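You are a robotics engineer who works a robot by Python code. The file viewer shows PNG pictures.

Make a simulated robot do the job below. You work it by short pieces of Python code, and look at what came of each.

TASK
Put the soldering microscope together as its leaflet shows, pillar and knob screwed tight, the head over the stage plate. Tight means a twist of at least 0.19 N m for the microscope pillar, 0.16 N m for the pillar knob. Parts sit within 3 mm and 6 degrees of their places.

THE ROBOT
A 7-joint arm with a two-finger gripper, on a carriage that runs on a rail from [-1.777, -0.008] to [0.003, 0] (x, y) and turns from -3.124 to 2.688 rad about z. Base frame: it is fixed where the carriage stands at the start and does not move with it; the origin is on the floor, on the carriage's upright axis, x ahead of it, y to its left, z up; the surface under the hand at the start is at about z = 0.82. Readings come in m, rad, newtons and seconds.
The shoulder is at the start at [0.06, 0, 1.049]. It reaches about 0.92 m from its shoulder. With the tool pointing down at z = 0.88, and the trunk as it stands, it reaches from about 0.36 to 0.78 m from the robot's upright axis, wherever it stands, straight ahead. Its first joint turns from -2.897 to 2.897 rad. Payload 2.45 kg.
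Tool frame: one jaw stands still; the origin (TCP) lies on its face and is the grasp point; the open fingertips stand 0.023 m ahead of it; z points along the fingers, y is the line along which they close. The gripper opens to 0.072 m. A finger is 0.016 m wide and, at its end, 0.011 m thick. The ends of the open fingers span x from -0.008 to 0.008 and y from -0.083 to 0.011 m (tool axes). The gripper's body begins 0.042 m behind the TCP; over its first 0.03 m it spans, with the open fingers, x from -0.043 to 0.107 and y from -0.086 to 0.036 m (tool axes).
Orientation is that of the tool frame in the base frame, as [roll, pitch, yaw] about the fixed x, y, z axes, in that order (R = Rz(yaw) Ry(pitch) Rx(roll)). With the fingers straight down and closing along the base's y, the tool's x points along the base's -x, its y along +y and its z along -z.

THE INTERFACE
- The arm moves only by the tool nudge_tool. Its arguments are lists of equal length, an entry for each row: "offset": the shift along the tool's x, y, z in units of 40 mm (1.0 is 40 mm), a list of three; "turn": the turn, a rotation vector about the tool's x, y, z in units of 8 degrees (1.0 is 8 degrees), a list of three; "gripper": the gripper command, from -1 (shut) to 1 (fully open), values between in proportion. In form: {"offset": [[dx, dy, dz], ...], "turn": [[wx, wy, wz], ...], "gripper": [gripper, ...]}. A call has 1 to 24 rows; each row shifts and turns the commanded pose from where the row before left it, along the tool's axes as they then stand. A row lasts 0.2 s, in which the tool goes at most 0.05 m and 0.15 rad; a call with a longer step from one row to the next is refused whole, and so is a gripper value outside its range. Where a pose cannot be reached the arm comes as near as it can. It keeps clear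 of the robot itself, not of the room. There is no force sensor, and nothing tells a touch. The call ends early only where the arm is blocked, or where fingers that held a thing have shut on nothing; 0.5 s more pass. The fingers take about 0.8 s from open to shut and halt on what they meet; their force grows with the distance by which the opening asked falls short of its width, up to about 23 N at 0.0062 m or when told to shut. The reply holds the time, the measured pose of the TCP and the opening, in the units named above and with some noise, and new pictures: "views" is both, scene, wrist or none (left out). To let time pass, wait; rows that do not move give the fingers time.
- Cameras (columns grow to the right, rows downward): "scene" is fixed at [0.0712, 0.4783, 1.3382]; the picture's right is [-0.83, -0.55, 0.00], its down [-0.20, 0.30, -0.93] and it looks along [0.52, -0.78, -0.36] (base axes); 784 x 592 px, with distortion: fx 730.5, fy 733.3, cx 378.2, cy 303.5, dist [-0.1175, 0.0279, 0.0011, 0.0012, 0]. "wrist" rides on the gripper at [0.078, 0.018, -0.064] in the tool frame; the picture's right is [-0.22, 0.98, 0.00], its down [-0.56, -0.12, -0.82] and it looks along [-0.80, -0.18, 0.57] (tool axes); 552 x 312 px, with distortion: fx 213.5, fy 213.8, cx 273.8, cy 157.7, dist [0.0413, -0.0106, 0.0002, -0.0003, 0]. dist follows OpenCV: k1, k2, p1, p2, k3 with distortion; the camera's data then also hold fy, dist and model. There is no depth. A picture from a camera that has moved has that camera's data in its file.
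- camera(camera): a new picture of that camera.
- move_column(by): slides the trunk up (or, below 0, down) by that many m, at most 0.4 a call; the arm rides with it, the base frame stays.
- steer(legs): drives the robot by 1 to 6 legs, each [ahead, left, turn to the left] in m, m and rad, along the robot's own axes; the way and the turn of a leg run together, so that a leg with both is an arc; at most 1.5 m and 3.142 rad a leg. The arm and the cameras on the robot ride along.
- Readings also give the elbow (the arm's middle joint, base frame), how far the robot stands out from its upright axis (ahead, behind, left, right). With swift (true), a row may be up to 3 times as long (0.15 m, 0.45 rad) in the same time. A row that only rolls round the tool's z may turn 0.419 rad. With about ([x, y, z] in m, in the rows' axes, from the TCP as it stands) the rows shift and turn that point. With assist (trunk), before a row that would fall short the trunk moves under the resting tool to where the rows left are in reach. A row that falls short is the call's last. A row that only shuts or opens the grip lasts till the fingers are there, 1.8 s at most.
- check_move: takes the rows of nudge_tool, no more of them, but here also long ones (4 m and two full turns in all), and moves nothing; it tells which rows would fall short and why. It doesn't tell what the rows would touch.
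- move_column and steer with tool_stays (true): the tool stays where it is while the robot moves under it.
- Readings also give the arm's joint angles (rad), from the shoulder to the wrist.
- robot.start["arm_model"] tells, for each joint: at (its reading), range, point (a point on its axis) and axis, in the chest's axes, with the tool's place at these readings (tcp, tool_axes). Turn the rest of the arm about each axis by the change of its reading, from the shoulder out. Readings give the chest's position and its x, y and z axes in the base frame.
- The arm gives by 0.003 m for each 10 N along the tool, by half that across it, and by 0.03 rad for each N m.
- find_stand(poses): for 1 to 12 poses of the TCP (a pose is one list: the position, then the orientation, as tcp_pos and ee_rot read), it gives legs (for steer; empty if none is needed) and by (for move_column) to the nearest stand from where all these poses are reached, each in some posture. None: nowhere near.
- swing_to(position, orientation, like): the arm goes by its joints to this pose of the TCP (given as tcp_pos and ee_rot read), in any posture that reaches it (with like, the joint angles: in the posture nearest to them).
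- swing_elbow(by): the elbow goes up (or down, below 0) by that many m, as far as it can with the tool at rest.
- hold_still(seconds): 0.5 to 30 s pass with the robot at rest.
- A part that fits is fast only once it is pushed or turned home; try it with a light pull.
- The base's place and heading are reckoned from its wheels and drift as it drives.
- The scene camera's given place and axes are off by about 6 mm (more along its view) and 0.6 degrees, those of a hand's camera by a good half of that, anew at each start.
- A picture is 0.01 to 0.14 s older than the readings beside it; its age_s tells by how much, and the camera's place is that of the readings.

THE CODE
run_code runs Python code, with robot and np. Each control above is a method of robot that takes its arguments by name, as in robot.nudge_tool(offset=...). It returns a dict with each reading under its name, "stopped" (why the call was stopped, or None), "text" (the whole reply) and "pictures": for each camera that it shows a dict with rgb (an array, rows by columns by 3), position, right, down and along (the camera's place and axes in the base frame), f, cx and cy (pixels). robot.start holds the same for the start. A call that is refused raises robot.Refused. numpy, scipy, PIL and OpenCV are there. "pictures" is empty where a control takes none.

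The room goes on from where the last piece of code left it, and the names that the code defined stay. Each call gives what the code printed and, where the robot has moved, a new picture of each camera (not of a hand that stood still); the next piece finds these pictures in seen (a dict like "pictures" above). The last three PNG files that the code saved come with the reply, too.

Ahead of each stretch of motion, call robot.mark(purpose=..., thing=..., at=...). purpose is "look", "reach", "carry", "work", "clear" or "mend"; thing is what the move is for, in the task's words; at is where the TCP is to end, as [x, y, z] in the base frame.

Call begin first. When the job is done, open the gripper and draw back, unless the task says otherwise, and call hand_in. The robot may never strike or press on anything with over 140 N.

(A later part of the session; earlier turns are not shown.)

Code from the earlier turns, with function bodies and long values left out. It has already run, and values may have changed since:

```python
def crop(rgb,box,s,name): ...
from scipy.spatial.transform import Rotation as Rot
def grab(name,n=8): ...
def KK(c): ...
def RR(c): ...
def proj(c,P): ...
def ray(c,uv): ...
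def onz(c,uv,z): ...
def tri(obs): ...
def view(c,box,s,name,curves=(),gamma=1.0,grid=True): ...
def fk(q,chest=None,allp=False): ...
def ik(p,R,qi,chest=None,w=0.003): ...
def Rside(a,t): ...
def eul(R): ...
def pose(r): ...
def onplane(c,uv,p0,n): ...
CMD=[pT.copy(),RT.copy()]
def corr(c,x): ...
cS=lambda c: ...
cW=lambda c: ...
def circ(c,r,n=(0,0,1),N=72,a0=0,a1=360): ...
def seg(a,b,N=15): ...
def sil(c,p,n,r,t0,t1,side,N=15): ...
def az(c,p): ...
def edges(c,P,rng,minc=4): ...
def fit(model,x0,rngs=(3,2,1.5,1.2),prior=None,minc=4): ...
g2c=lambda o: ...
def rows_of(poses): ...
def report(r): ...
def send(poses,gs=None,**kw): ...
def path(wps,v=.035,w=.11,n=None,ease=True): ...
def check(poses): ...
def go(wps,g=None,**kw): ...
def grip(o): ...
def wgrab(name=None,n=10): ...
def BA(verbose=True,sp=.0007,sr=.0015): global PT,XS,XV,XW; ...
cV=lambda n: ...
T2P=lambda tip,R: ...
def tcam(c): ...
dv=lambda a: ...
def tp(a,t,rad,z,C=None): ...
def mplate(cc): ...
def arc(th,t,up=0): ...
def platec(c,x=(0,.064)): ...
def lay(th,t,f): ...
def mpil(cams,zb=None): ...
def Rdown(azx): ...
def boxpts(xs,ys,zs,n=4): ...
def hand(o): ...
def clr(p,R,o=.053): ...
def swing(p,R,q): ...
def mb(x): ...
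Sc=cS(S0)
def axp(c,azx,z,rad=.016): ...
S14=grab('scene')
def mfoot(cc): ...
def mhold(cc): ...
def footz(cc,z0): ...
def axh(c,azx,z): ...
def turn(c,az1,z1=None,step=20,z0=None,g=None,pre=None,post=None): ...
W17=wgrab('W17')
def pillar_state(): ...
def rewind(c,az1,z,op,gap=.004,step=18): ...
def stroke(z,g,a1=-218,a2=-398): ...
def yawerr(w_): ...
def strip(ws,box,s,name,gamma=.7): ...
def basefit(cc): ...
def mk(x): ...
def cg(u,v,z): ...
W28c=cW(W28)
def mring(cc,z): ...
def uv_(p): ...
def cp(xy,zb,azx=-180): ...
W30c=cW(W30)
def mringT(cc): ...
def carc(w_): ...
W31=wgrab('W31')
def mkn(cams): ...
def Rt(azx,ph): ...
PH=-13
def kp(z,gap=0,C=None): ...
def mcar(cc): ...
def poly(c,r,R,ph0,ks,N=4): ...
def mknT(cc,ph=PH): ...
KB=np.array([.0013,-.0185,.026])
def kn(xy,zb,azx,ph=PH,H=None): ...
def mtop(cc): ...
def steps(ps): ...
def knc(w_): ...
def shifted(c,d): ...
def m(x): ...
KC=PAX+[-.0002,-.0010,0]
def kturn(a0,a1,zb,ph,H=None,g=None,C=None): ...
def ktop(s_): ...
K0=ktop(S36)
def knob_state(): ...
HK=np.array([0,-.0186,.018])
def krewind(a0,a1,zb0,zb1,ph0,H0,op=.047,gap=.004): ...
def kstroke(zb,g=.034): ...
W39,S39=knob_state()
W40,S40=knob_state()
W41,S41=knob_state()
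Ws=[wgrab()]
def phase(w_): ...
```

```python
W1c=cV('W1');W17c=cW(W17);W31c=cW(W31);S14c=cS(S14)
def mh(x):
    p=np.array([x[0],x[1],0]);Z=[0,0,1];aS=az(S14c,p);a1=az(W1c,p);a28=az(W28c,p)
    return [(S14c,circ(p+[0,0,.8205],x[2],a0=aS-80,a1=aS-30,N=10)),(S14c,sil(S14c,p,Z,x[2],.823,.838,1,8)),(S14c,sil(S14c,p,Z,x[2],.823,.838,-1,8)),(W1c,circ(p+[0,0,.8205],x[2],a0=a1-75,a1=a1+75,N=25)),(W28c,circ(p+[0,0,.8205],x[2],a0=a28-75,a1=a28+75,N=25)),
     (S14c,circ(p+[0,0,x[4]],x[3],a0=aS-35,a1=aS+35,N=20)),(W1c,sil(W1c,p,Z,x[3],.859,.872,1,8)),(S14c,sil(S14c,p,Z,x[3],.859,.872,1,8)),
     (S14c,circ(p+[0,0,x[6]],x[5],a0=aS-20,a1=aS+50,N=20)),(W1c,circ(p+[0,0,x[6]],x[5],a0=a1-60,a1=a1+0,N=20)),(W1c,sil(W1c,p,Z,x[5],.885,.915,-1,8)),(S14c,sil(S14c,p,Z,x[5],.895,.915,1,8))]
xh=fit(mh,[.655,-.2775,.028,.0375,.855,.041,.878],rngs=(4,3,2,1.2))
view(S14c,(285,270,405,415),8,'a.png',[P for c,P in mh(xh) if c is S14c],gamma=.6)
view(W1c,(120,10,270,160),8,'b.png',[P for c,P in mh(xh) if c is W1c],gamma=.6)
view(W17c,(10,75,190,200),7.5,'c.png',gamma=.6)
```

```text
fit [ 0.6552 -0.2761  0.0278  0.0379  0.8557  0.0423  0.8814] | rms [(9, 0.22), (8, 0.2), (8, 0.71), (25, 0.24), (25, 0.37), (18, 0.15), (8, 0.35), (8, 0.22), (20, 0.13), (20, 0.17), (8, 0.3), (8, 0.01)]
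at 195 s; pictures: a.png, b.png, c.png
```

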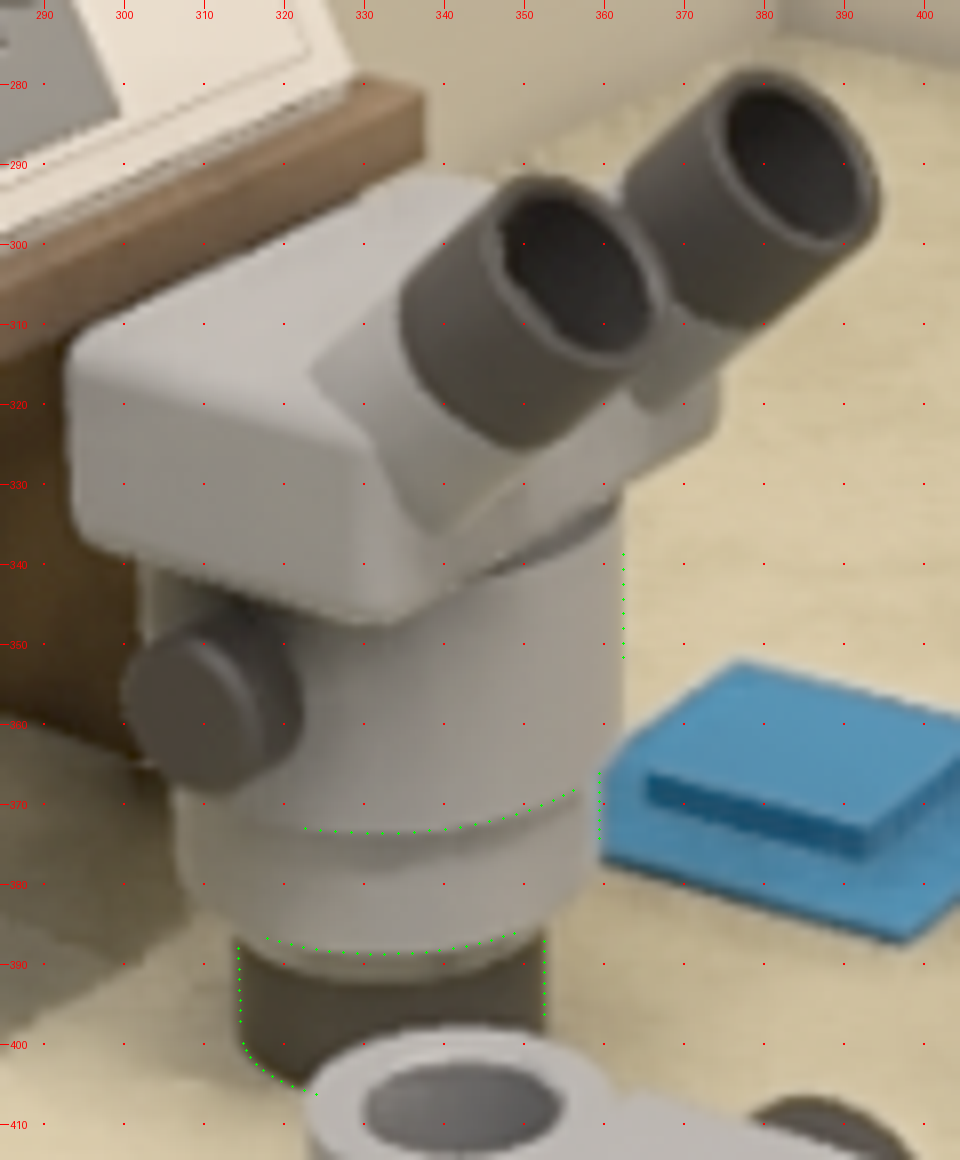

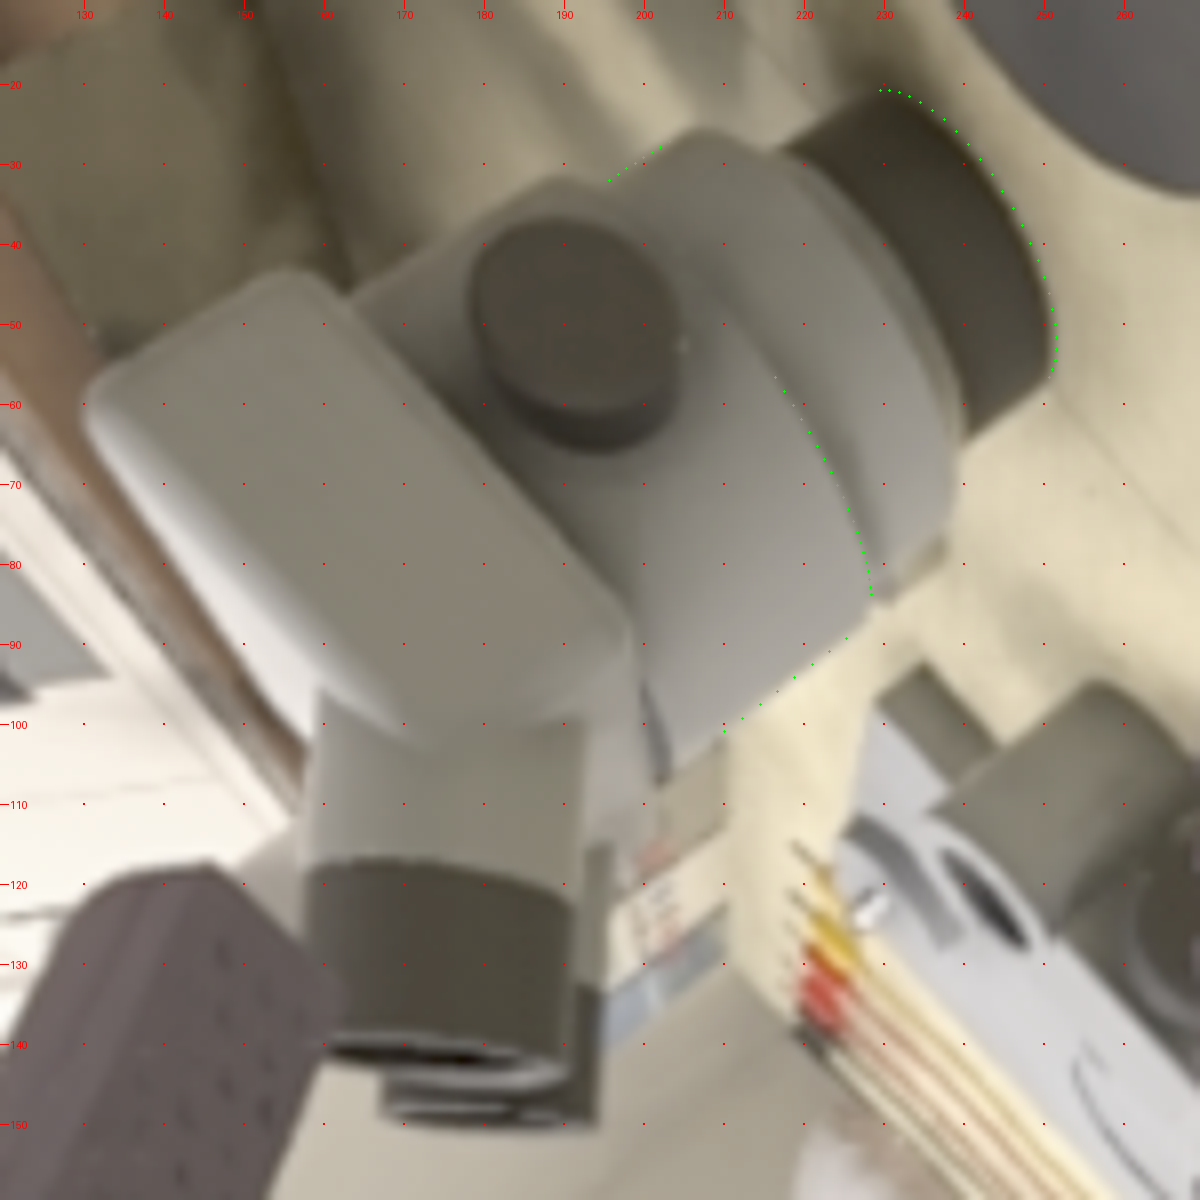

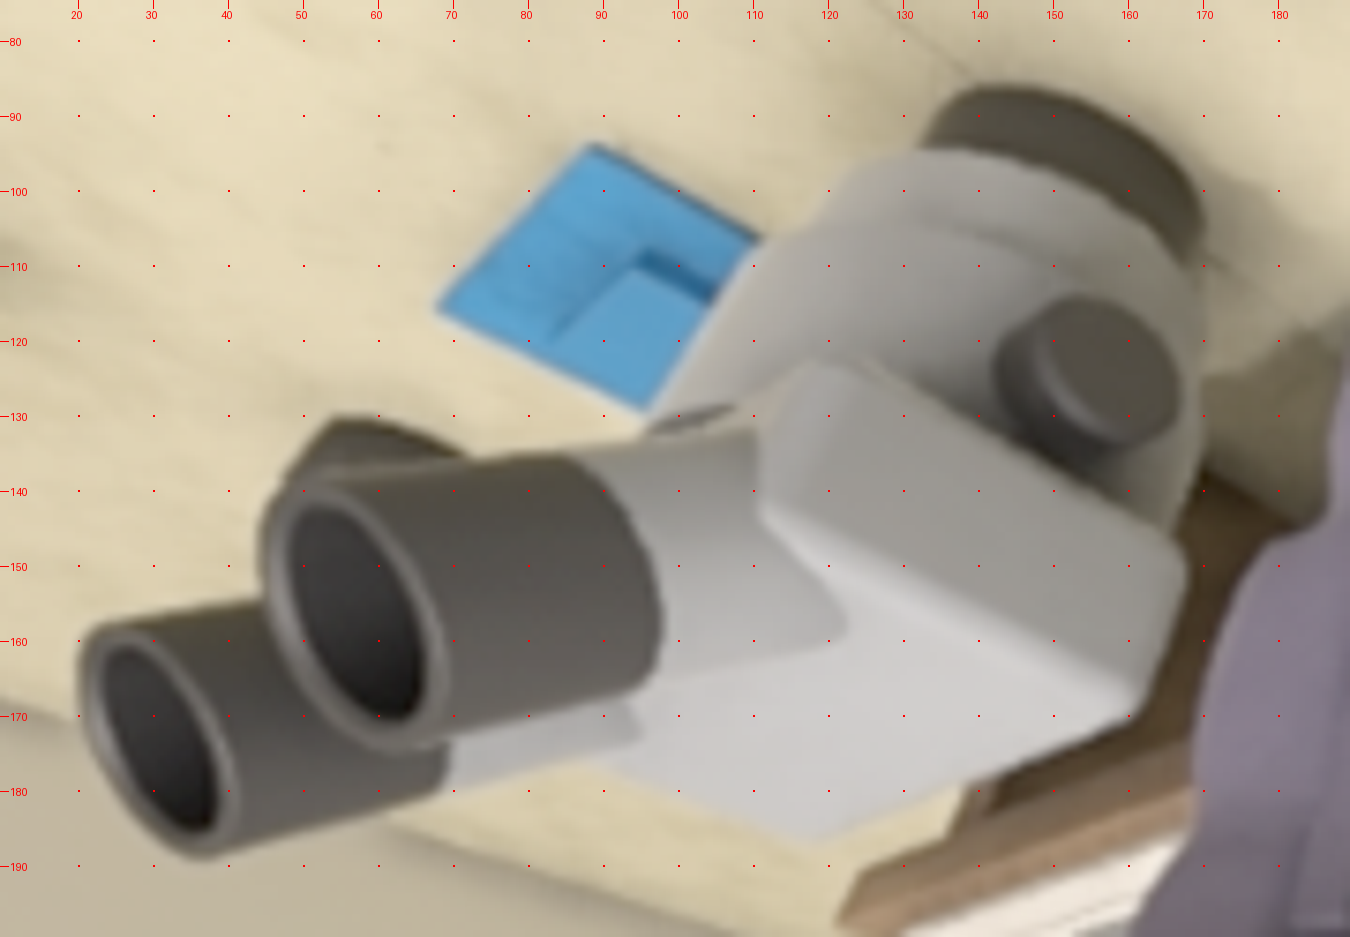

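```python
HA=np.array([xh[0],xh[1],0]);W6c=cV('W6')
def mbox(x):
    x0,x1,hy,z0,z1,yw=x;Rz=Rot.from_rotvec([0,0,yw]).as_matrix();T=lambda a,b,c:HA+Rz@np.array([a,b,c]);L=lambda p,q:seg(T(*p),T(*q),10)
    return [(W1c,L((x1,-hy,z0+.007),(x1,-hy,z1-.007))),(W1c,L((x0+.008,-hy,z0),(x1-.008,-hy,z0))),(W1c,L((x1,-hy+.008,z1),(x1,0.02,z1))),
      (S14c,L((x1,hy,z0+.007),(x1,hy,z1-.007))),(S14c,L((x1,hy-.01,z1),(x1,-hy+.01,z1))),(S14c,L((x0+.008,hy,z0),(x1-.008,hy,z0))),(S14c,L((x0,-hy,z0+.005),(x0,-hy,z0+.012))),(S14c,L((x0,-hy+.008,z0),(x0,-.025,z0))),
      (W17c,L((x1,hy,z0+.007),(x1,hy,z1-.007))),(W17c,L((x1,hy-.008,z1),(x1,-hy+.01,z1))),(W17c,L((x1-.008,-hy,z1),(0,-hy,z1))),(W17c,L((x0+.008,hy,z0),(x1-.008,hy,z0)))]
xbx=fit(mbox,[-.036,.03,.052,.926,.96,0],rngs=(4,3,2,1.2))
def tube(x,s,HA=HA):
    Rz=Rot.from_rotvec([0,0,x[4]]).as_matrix();return HA+Rz@np.array([x[0],s*x[1],x[2]]),Rz@np.array([-np.cos(x[3]),0,np.sin(x[3])])
def mt(x):
    out=[]
    for cc in (S14c,W17c,W30c):
        for s in (1,-1):
            c,n=tube(x,s);out+=[(cc,circ(c,x[6],n,N=24,a0=0,a1=345)),(cc,sil(cc,c,n,x[5],-.02,-.003,1,8)),(cc,sil(cc,c,n,x[5],-.02,-.003,-1,8))]
    c,n=tube(x,-1);out+=[(W1c,sil(W1c,c,n,x[5],-.04,-.015,1,8)),(W1c,sil(W1c,c,n,x[5],-.04,-.015,-1,8))]
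    return out
xtb=fit(mt,[-.064,.032,.992,np.pi/4,0.01,.018,.015],rngs=(2.5,2,1.2,1.2))
view(S14c,(285,270,405,375),9,'a.png',[P for c,P in mbox(xbx)+mt(xtb) if c is S14c],gamma=.6)
view(W17c,(10,75,190,200),7.5,'c.png',[P for c,P in mbox(xbx)+mt(xtb) if c is W17c],gamma=.6)
for k,o in {'shelf top corner':[(Sc,(337.5,281)),(W30c,(91.5,171)),(W6c,(166,124))],'leaflet corner':[(Sc,(328.5,279)),(W30c,(100,176.5)),(W6c,(165.3,135))]}.items(): print(k,tri(o))
```

```text
fit [-0.0376  0.0278  0.0515  0.9293  0.967   0.026 ] | rms [(10, 0.09), (10, 0.45), (10, 0.29), (10, 0.47), (10, 0.28), (10, 0.16), (10, 0.08), (10, 0.01), (10, 0.16), (7, 0.7), (10, 0.48), (10, 0.75)]
fit [-0.0655  0.0317  0.9932  0.7777 -0.      0.0185  0.0147] | rms [(19, 0.43), (8, 0.15), (8, 0.23), (17, 0.33), (8, 0.0), (8, 0.19), (24, 0.52), (6, 0.66), (8, 0.5), (23, 0.52), (6, 0.39), (8, 0.34), (23, 0.31), (7, 0.3), (8, 0.15), (24, 0.34), (8, 0.22), (8, 0.23), (7, 0.36), (8, 0.61)]
shelf top corner (array([ 0.7037, -0.3551,  0.9681]), [array([0.8, 0.5]), array([0.4, 1.3]), array([ 1.6, -0.3])])
leaflet corner (array([ 0.7102, -0.3408,  0.975 ]), [array([ 0.5, -0.1]), array([0.5, 0.2]), array([ 0.3, -0.1])])
at 195 s; pictures: a.png, c.png
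```

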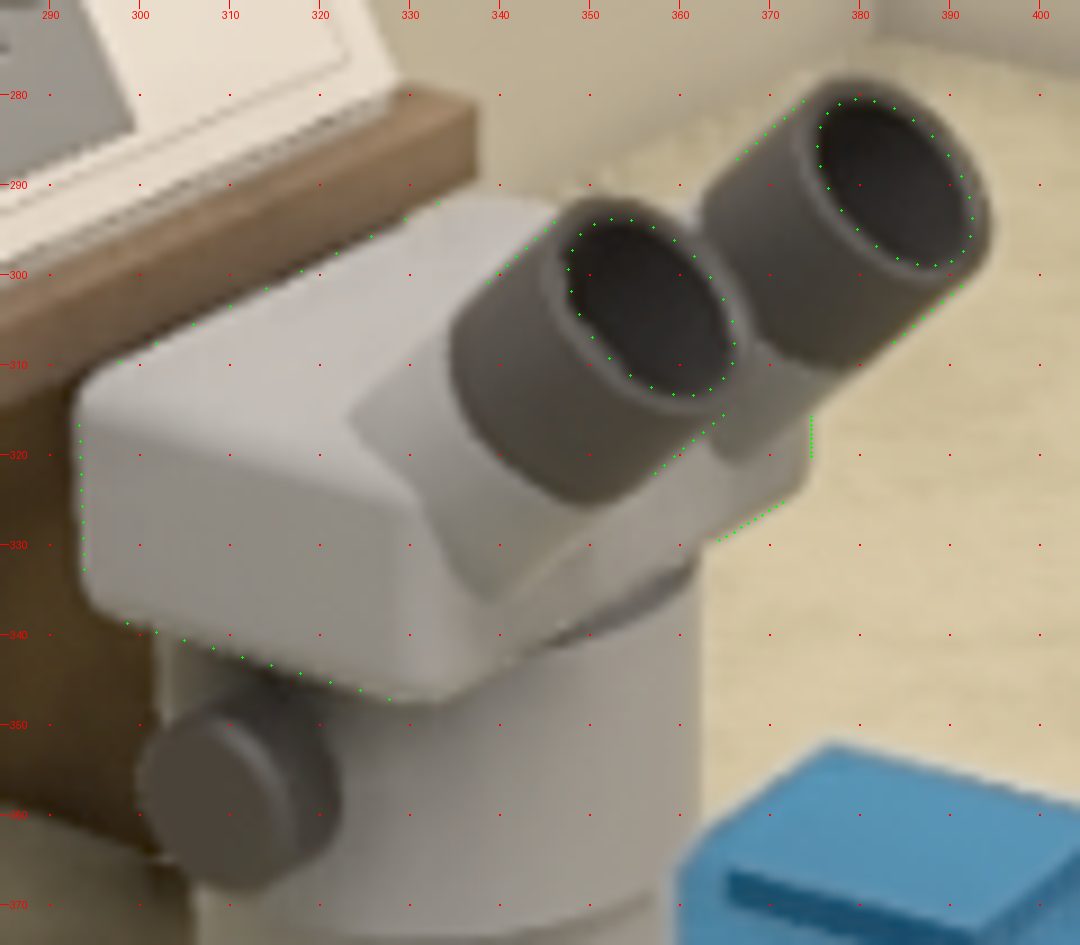

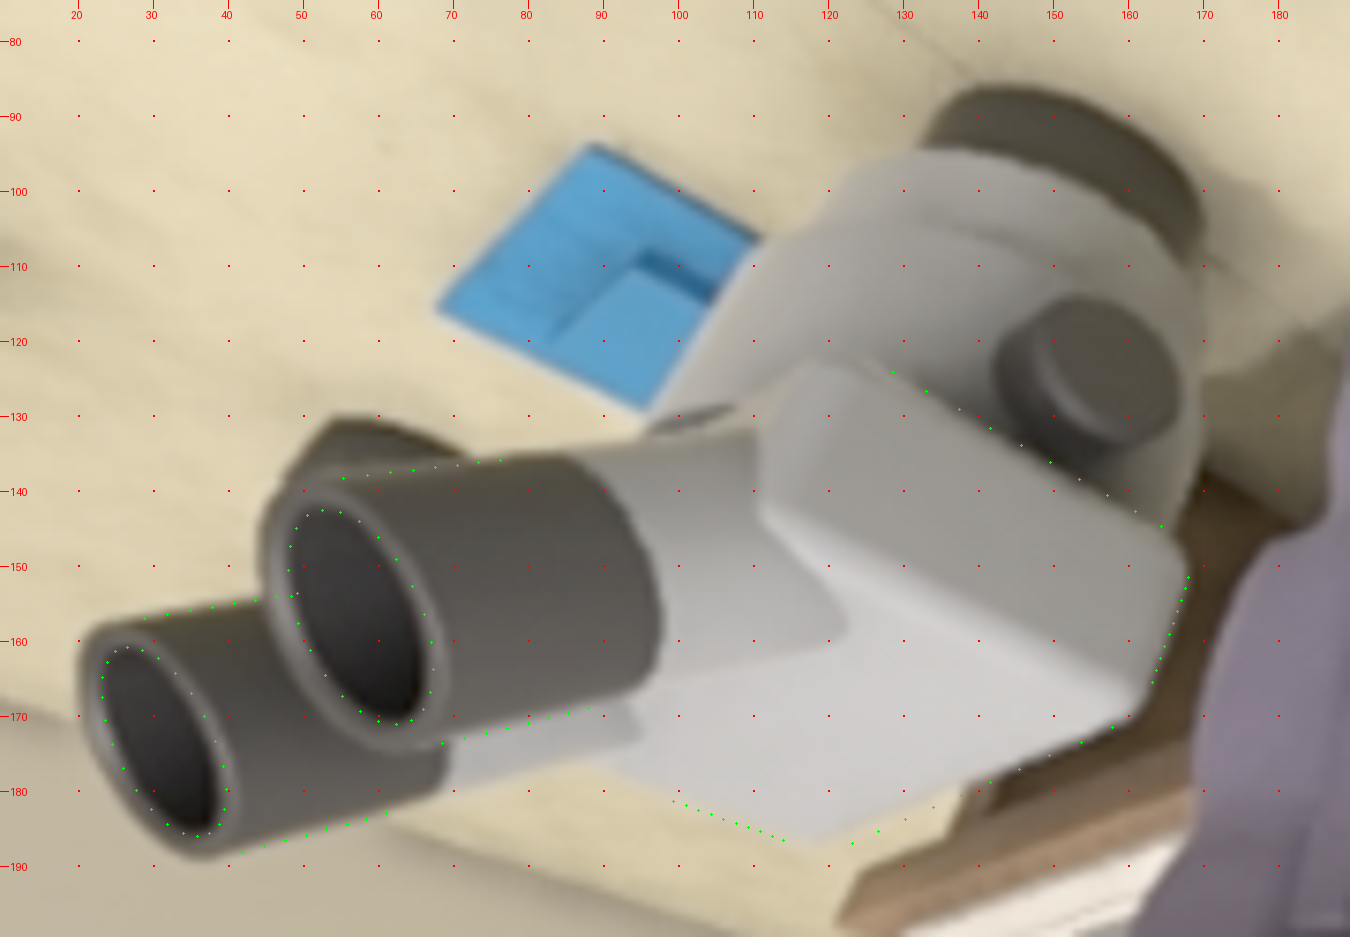

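```python
krewind(-400,-40,1.064,1.0642,0,HK)
robot.mark(purpose='work',thing='pillar knob',at=kn(KC,1.0635,-100,0,HK)[0].tolist())
grip(0.0);W43,S43=knob_state();Ws=[W43];print(phase(W43))
kturn(-40,-85,1.0635,0,HK);W44,S44=knob_state();Ws.append(W44);print(phase(W44));basefit(S44)
strip(Ws,(190,70,290,180),5,'b.png',.55)
```

```text
stop None | p [ 0.5952 -0.0371  1.0826] err mm [-1.5 -0.4  0.4] rot err [0.     0.0026 0.0131] open 0.0465 
 q [0.182, 0.522, 0.168, 1.543, -0.454, 1.283, -2.803] chest 1.0489 t 200.5
stop None | p [ 0.5953 -0.0365  1.0826] err mm [-1.4  0.2  0.4] rot err [0.0016 0.0013 0.0131] open 0.0362 
 q [0.182, 0.52, 0.169, 1.545, -0.452, 1.281, -2.803] chest 1.0489 t 201.0
cam-derived tcp err [ 0.6  1.7 -0.3] [0.001  0.0038 0.0116]
sunk mm 4.835915542404104 yaw err 0.01156893078328589
(np.float64(0.24), array([ 0.0005, -0.0187,  0.0192]), np.float64(1.3))
stop None | p [ 0.5895 -0.0242  1.0826] err mm [-0.7 -0.1  1.1] rot err [-0.002   0.0004  0.0225] open 0.0362 
 q [0.051, 0.497, 0.009, 1.578, -0.354, 1.253, -2.068] chest 1.0489 t 202.7
cam-derived tcp err [0.1 0.4 0.2] [-0.0021 -0.0041  0.0227]
sunk mm 4.8989025671072115 yaw err 0.022742256356085917
(np.float64(0.22), array([ 0.0003, -0.0186,  0.0195]), np.float64(13.4))
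fit [-0.0001  0.001  -0.0062] | rms [(25, 0.16), (25, 0.23), (25, 0.24)]
at 203 s; pictures: scene, wrist, a.png, b.png
```

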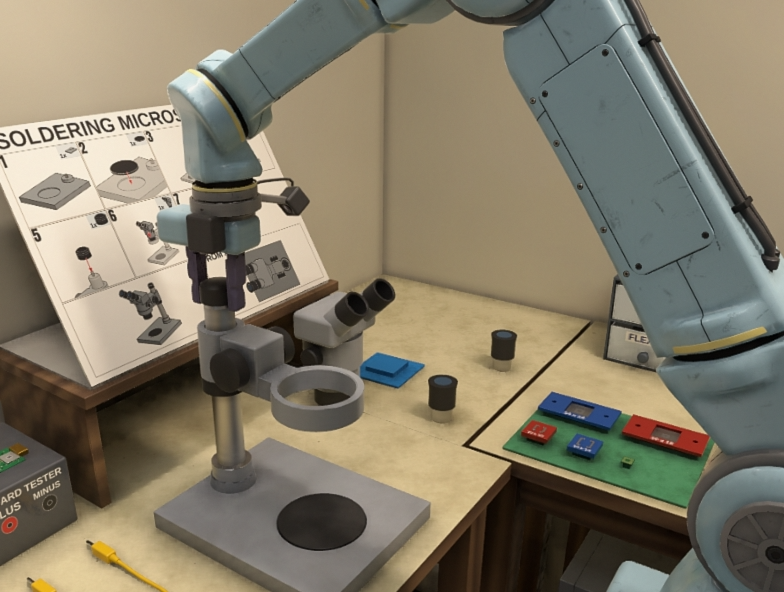

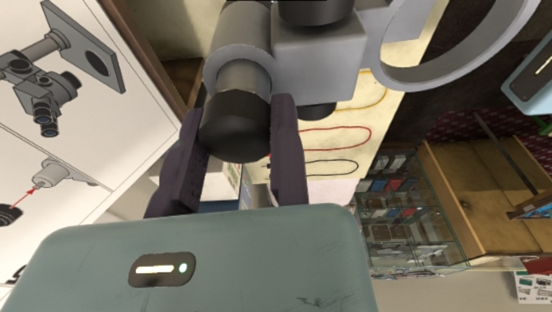

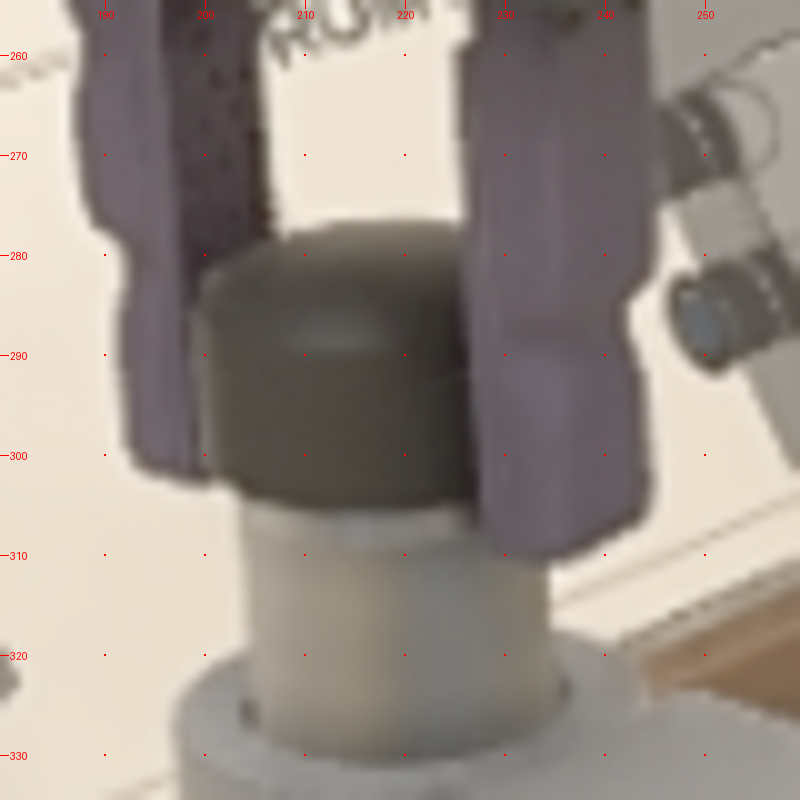

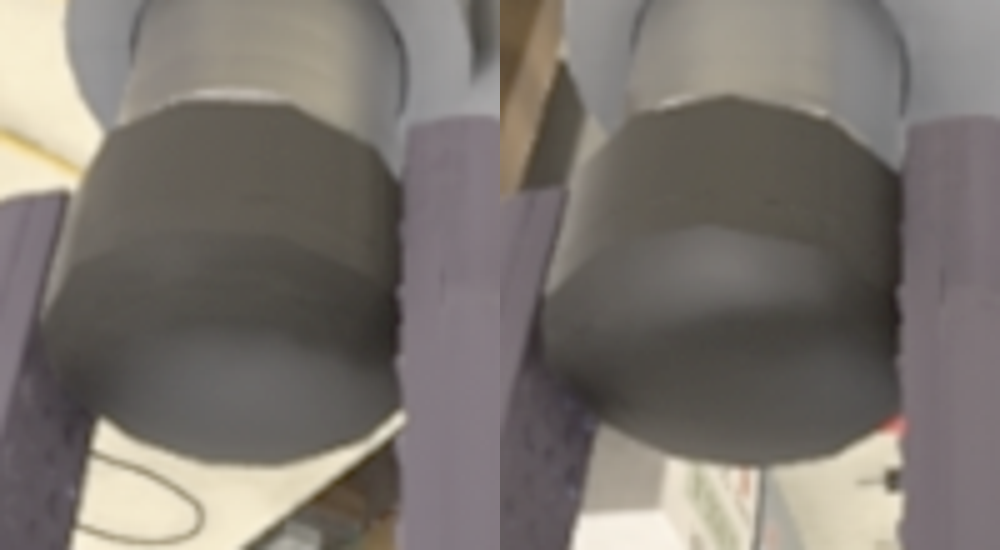

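```python
robot.mark(purpose='clear',thing='pillar knob',at=(CMD[0]+[0,0,.035]).tolist())
r=grip(.05);w_=wgrab();print('yaw after release',yawerr(w_))
CMD[1]=Rot.from_rotvec([0,0,.009]).as_matrix()@CMD[1];CMD[0]=CMD[0]+[0,.0005,.0004]
Rh=Rdown(-89.2)
def hp(z,off=.041,H=None): 
    H=HA if H is None else H
    return (H+off*Rh[:,1]+[0,0,z],Rh)
p0=CMD[0].copy();R0=CMD[1].copy()
robot.mark(purpose='reach',thing='microscope head',at=hp(.969)[0].tolist())
r=go([(p0+.005*R0[:,1]+[0,0,.012],R0),(p0+.006*R0[:,1]+[0,-.012,.033],R0),([.60,-.15,1.105],Rh),(hp(1.05)[0]+[0,.008,0],Rh),hp(1.025),hp(.997)],g=.072,v=.027)
W45=wgrab('W45');S45=grab('scene');W45c=cW(W45);S45c=cS(S45)
def boxc(x,H=None,dz=0):
    H=HA if H is None else H
    x0,x1,hy,z0,z1,yw=x;Rz=Rot.from_rotvec([0,0,yw]).as_matrix();T=lambda a,b,c:H+Rz@np.array([a,b,c+dz]);c=[(x0,-hy),(x1,-hy),(x1,hy),(x0,hy)]
    return [seg(T(*c[i],z),T(*c[(i+1)%4],z),20) for i in range(4) for z in (z0,z1)]
view(W45c,(100,0,340,210),5.5,'a.png',boxc(xbx)+[seg([.703,-.35,.968],[.703,-.1,.968],40)],gamma=.7)
view(S45c,(280,240,405,375),9,'b.png',gamma=.7)
```

```text
stop None | p [ 0.5877 -0.0239  1.0812] err mm [-2.5  0.2 -0.3] rot err [-0.0018 -0.0018  0.0115] open 0.0497 
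 q [0.049, 0.496, 0.005, 1.58, -0.353, 1.251, -2.058] chest 1.0489 t 203.2
cam-derived tcp err [-0.8 -0.3  0.6] [-0.0022 -0.0025  0.01  ]
yaw after release 0.010035231015150541
stop None | p [ 0.612  -0.2775  0.9964] err mm [-2.2 -0.9 -0.6] rot err [ 0.003  -0.0005  0.0028] open 0.0716 
 q [0.442, 0.799, -0.047, 1.283, -0.304, 1.248, -2.426] chest 1.0487 t 206.4
cam-derived tcp err [-0.  -1.2 -0.9] [ 0.0036 -0.      0.0004]
at 206 s; pictures: scene, wrist, a.png, b.png
```

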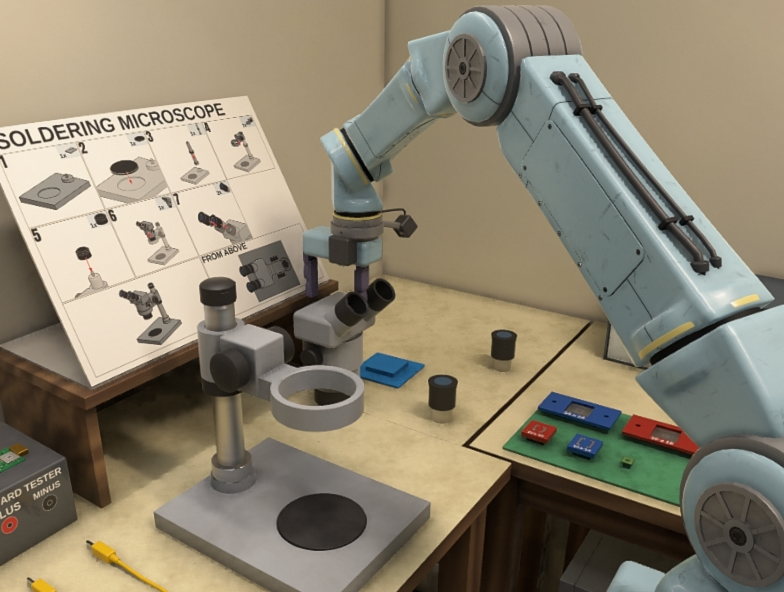

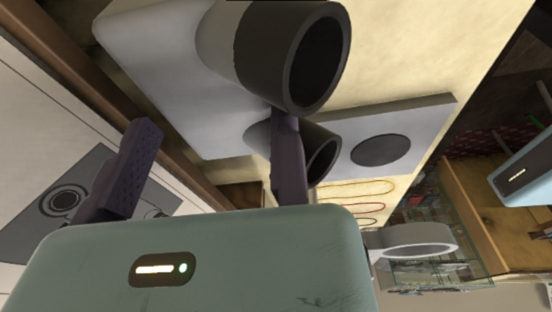

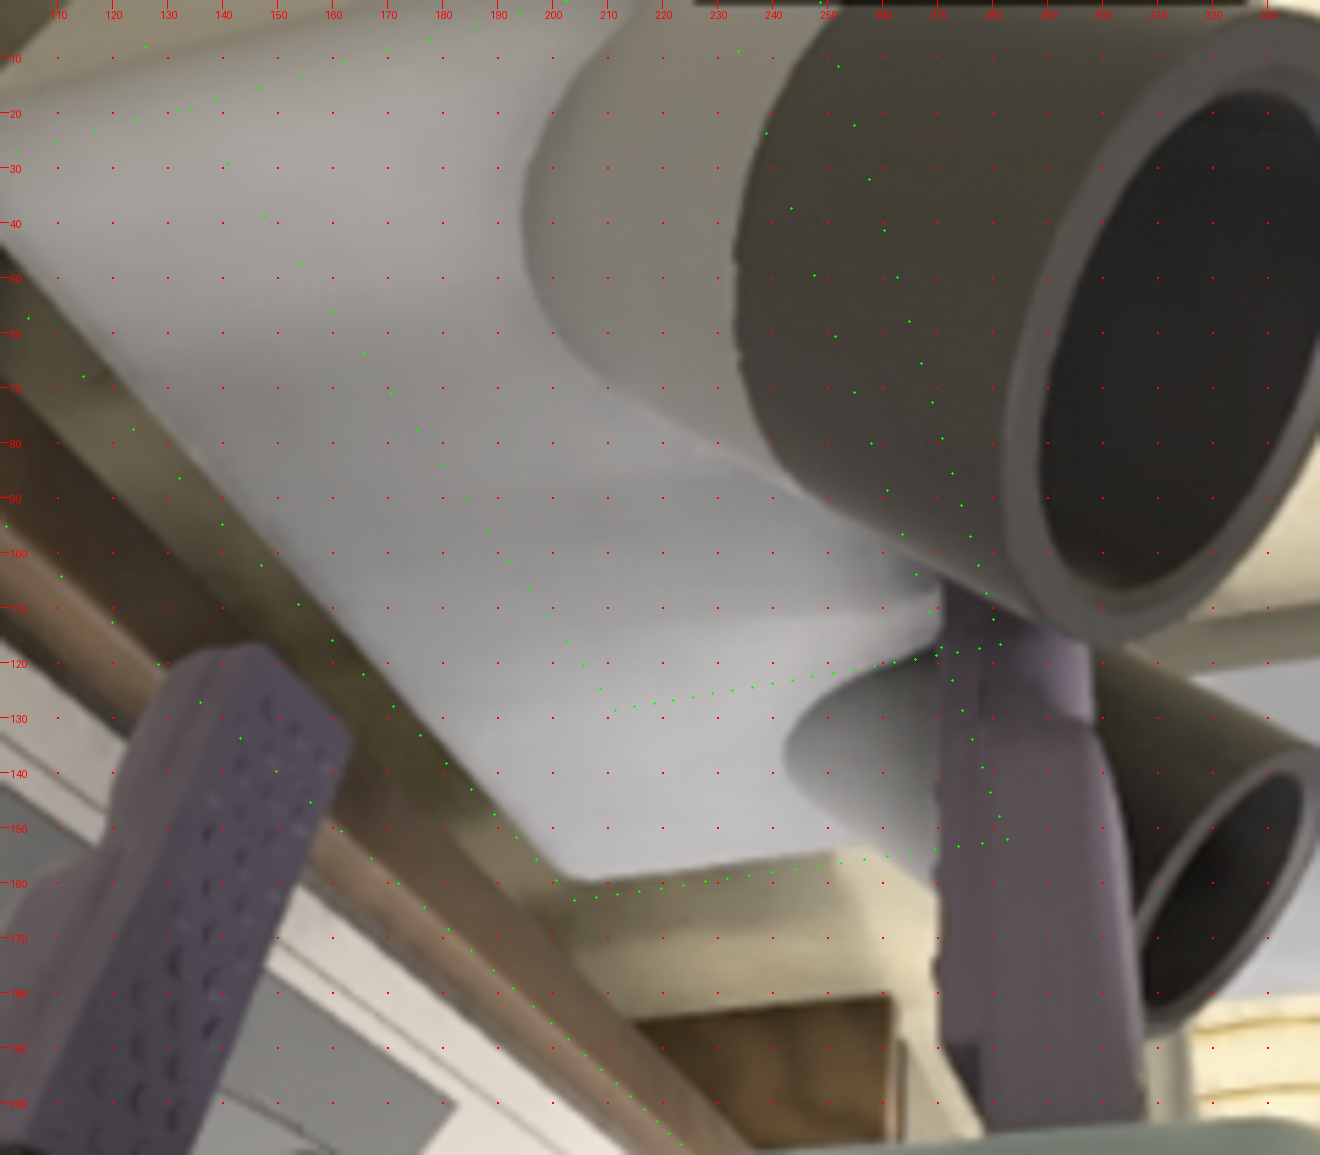

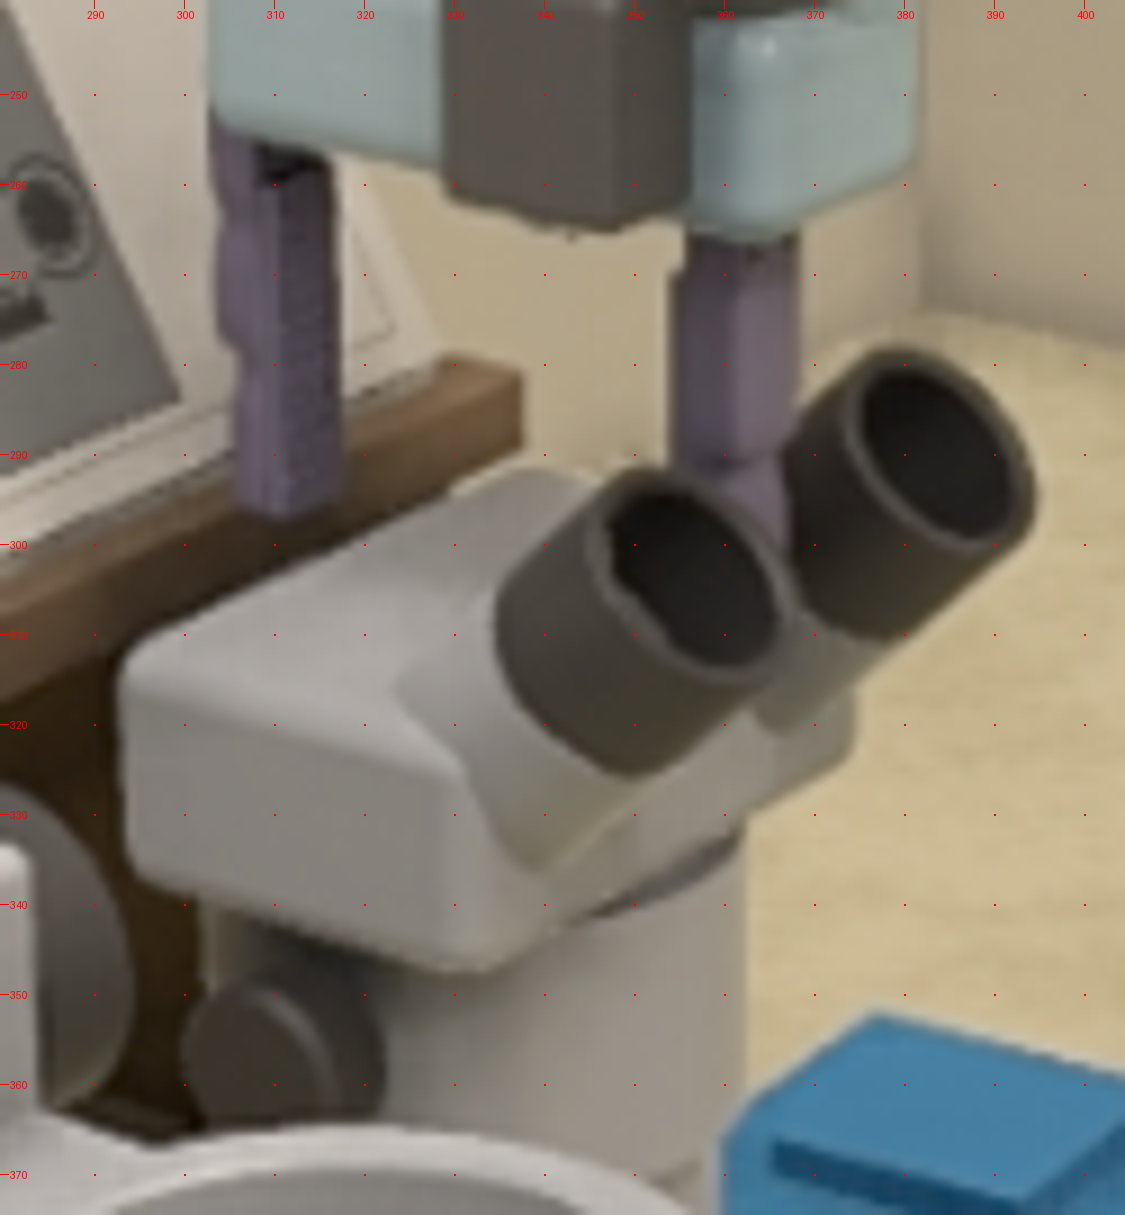

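```python
HV={'W1':W1c,'W17':W17c,'W45':W45c,'W30':W30c}
def esil(cc,p,q,rho,cen,N=10):
    n=q-p;L=np.linalg.norm(n);n=n/L
    a=sil(cc,p,n,rho,0,L,1,N);b=sil(cc,p,n,rho,0,L,-1,N);m=lambda s:np.linalg.norm(np.cross(s[N//2]-cen,n))
    return a if m(a)>m(b) else b
def mhead(x):
    hx,hy_,yw,x0,x1,hy,z0,z1,rho,tx,ty,tz,ta,ro,ri=x[:15]
    cs={k:shifted(c,x[15+3*i:18+3*i]) for i,(k,c) in enumerate(HV.items())};cs['S']=S14c
    H=np.array([hx,hy_,0]);Rz=Rot.from_rotvec([0,0,yw]).as_matrix();T=lambda a,b,c:H+Rz@np.array([a,b,c])
    a0,a1,h,b0,b1=x0+rho,x1-rho,hy-rho,z0+rho,z1-rho;cen=T((x0+x1)/2,0,(z0+z1)/2)
    E=lambda k,p,q:(cs[k],esil(cs[k],T(*p),T(*q),rho,cen))
    out=[E('W1',(a1,-h,b0),(a1,-h,b1)),E('W1',(a0+.002,-h,b0),(a1-.002,-h,b0)),E('W1',(a1,-h+.002,b1),(a1,0.02,b1)),
      E('S',(a1,h,b0),(a1,h,b1)),E('S',(a1,h-.003,b1),(a1,-h+.01,b1)),E('S',(a0+.002,h,b0),(a1-.002,h,b0)),E('S',(a0,-h,b0),(a0,-h,b0+.007)),E('S',(a0,-h+.002,b0),(a0,-.025,b0)),
      E('W17',(a1,h,b0),(a1,h,b1)),E('W17',(a1,h-.003,b1),(a1,0,b1)),E('W17',(a0+.002,h,b0),(a1-.002,h,b0)),
      E('W45',(a1,-h+.002,b1),(a1,0,b1)),E('W45',(a1,0,b1),(a1,h-.002,b1)),E('W45',(a1-.002,h,b1),(-.012,h,b1)),E('W45',(a1,-h,b1-.012),(a1,-h,b1))]
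    tb=[tx,ty,tz,ta,yw]
    for k in ('S','W17','W30'):
        for s in (1,-1):
            cc=cs[k];c,n=tube(tb,s,H);out+=[(cc,circ(c,ri,n,N=24,a0=0,a1=345)),(cc,sil(cc,c,n,ro,-.02,-.003,1,8)),(cc,sil(cc,c,n,ro,-.02,-.003,-1,8))]
    c,n=tube(tb,-1,H);cc=cs['W45'];out+=[(cc,circ(c,ri,n,N=40,a0=0,a1=350)),(cc,circ(c,ro,n,N=40,a0=0,a1=350))]
    cc=cs['W1'];out+=[(cc,sil(cc,c,n,ro,-.02,-.005,1,8)),(cc,sil(cc,c,n,ro,-.02,-.005,-1,8))]
    a=az(cc,H);out+=[(cc,circ(H+[0,0,.8205],.028,a0=a-75,a1=a+75,N=25)),(S14c,sil(S14c,H,[0,0,1],.028,.823,.838,1,8)),(S14c,sil(S14c,H,[0,0,1],.028,.823,.838,-1,8)),(S14c,sil(S14c,H,[0,0,1],.042,.895,.915,1,8))]
    cc=cs['W17'];a=az(cc,H);out+=[(cc,circ(H+[0,0,.8205],.028,a0=a-60,a1=a+60,N=25))]
    return out
xH=fit(mhead,np.r_[.6552,-.2761,.014,-.039,.028,.053,.928,.968,.006,-.0645,.032,.9925,np.pi/4,.0185,.015,np.zeros(12)],rngs=(4,3,2,1.2,1.2),prior=lambda x:x[15:]/.0008)
names=[id(c) for c,P in mhead(xH)]
cc=shifted(W45c,xH[21:24])
view(cc,(80,0,360,210),5,'a.png',[P for c,P in mhead(xH) if c['rgb'] is W45c['rgb']],gamma=.7)
view(S14c,(285,270,405,375),9,'b.png',[P for c,P in mhead(xH) if c['rgb'] is S14c['rgb']],gamma=.6)
tp45=W45['tp']+xH[21:24];Rz=Rot.from_rotvec([0,0,xH[2]]).as_matrix();print('tcp in head frame',Rz.T@(tp45-[xH[0],xH[1],0]))
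```

```text
fit [ 0.6557 -0.2765  0.0058 -0.0394  0.0303  0.0532  0.9272  0.9676  0.0072 -0.0651  0.0322  0.9926  0.7788  0.0185  0.015   0.0002 -0.0005 -0.0003
  0.001   0.0017  0.0004  0.0009 -0.0005  0.0011  0.0001  0.0003  0.0001] | rms [(10, 0.12), (10, 0.09), (10, 0.06), (10, 0.13), (10, 0.34), (10, 0.1), (10, 0.01), (10, 0.01), (10, 0.18), (10, 0.12), (10, 0.15), (10, 0.21), (10, 0.14), (10, 0.11), (10, 0.02), (20, 0.39), (8, 0.16), (8, 0.14), (14, 0.17), (8, 0.11), (8, 0.02), (24, 0.34), (7, 0.78), (8, 0.26), (20, 0.48), (6, 0.27), (8, 0.14), (22, 0.18), (7, 0.29), (8, 0.14), (24, 0.25), (8, 0.04), (8, 0.13), (40, 0.37), (17, 0.5), (2, 0.38), (8, 0.66), (25, 0.21), (8, 0.18), (8, 0.55), (8, 0.31), (25, 0.18)]
tcp in head frame [-0.0417 -0.0015  0.9974]
at 206 s; pictures: a.png, b.png
```

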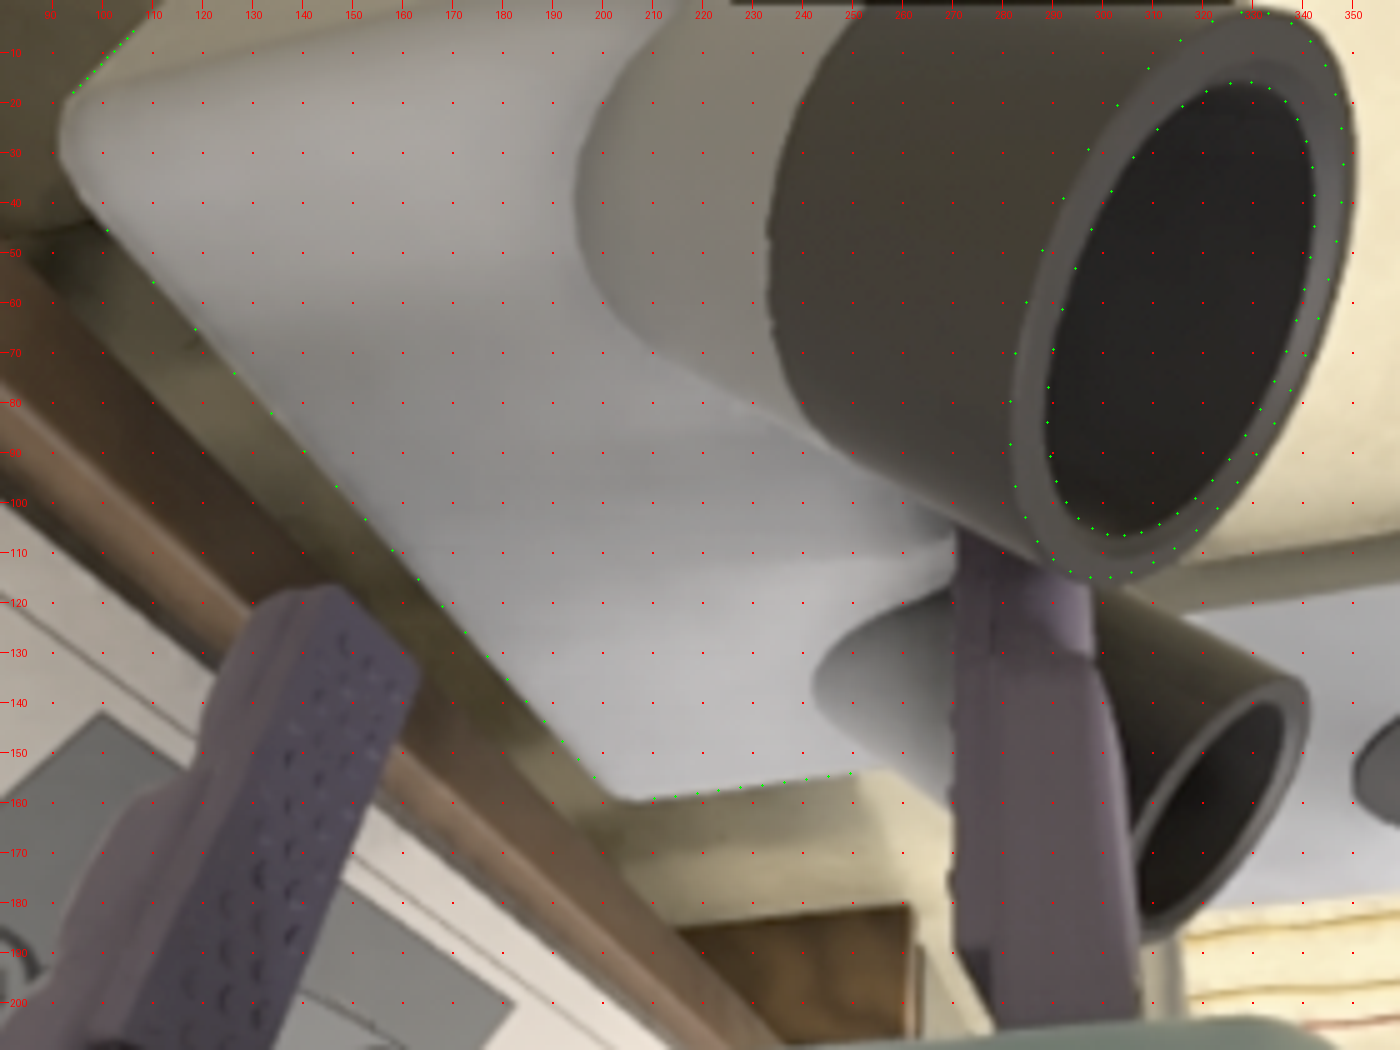

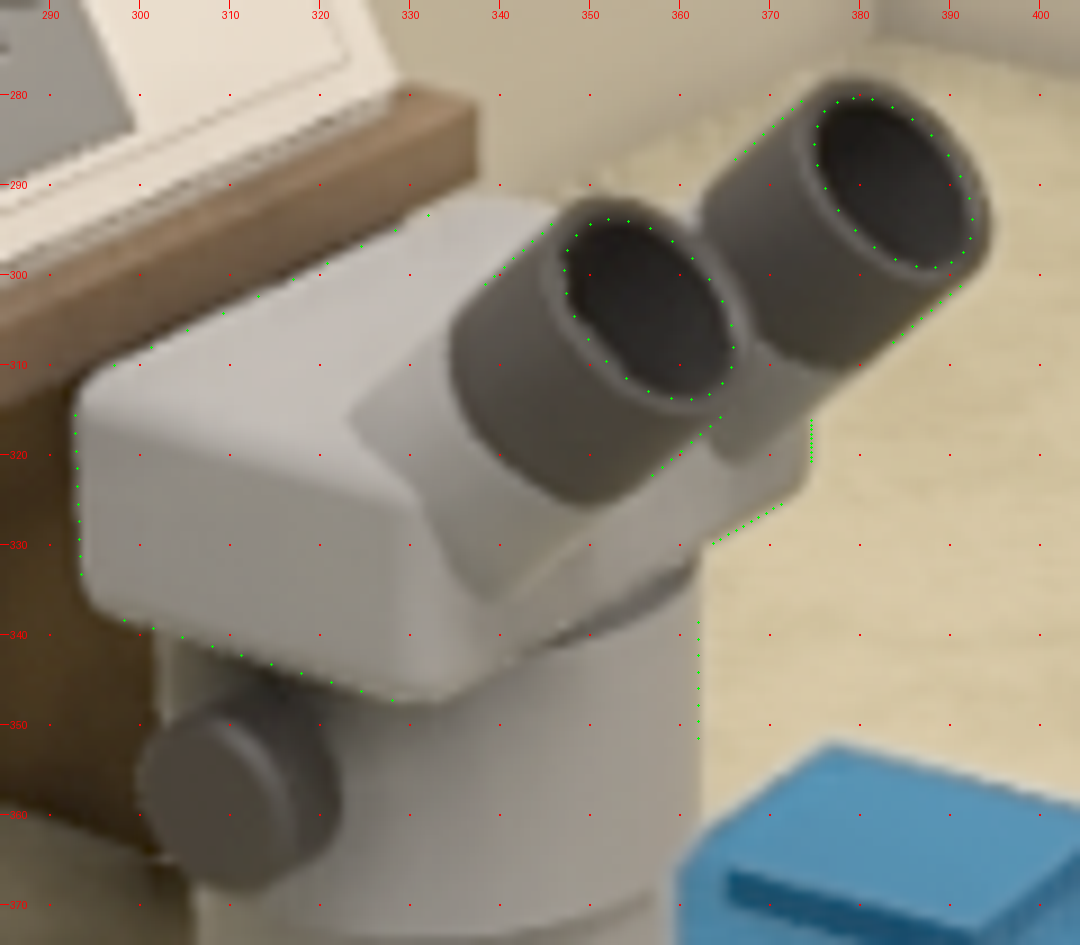

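```python
Rh=Rdown(-89.75);pb=CMD[0]+[.0012,.0013,0]
hz=lambda z:(np.array([pb[0],pb[1],z]),Rh)
r=send([hz(.995),hz(.991),hz(.987)])
w_=wgrab()
if (w_['tp']-CMD[0])[2]<.0015:
    r=send([hz(.982),hz(.975),hz(.9695)]);w_=wgrab()
W46=w_;S46=grab('scene')
view(cW(W46),(60,0,380,230),4.4,'a.png',[P for c,P in mhead(xH) if c['rgb'] is W45c['rgb']],gamma=.7)
view(cS(S46),(280,240,405,375),9,'b.png',[P for c,P in mhead(xH) if c['rgb'] is S14c['rgb']],gamma=.7)
```

```text
stop None | p [ 0.6139 -0.2768  0.9872] err mm [-1.5 -1.5  0.2] rot err [0.003  0.0006 0.0034] open 0.0716 
 q [0.438, 0.813, -0.047, 1.29, -0.295, 1.225, -2.409] chest 1.0487 t 207.2
cam-derived tcp err [-0.6 -1.5 -0.5] [ 0.0042 -0.0026  0.003 ]
stop None | p [ 0.6137 -0.2771  0.9692] err mm [-1.7 -1.8 -0.3] rot err [0.003  0.0006 0.0034] open 0.0716 
 q [0.442, 0.834, -0.042, 1.306, -0.283, 1.18, -2.391] chest 1.0487 t 208.2
cam-derived tcp err [-1.  -0.7 -0.9] [ 0.0029 -0.0009  0.0022]
at 208 s; pictures: scene, wrist, a.png, b.png
```

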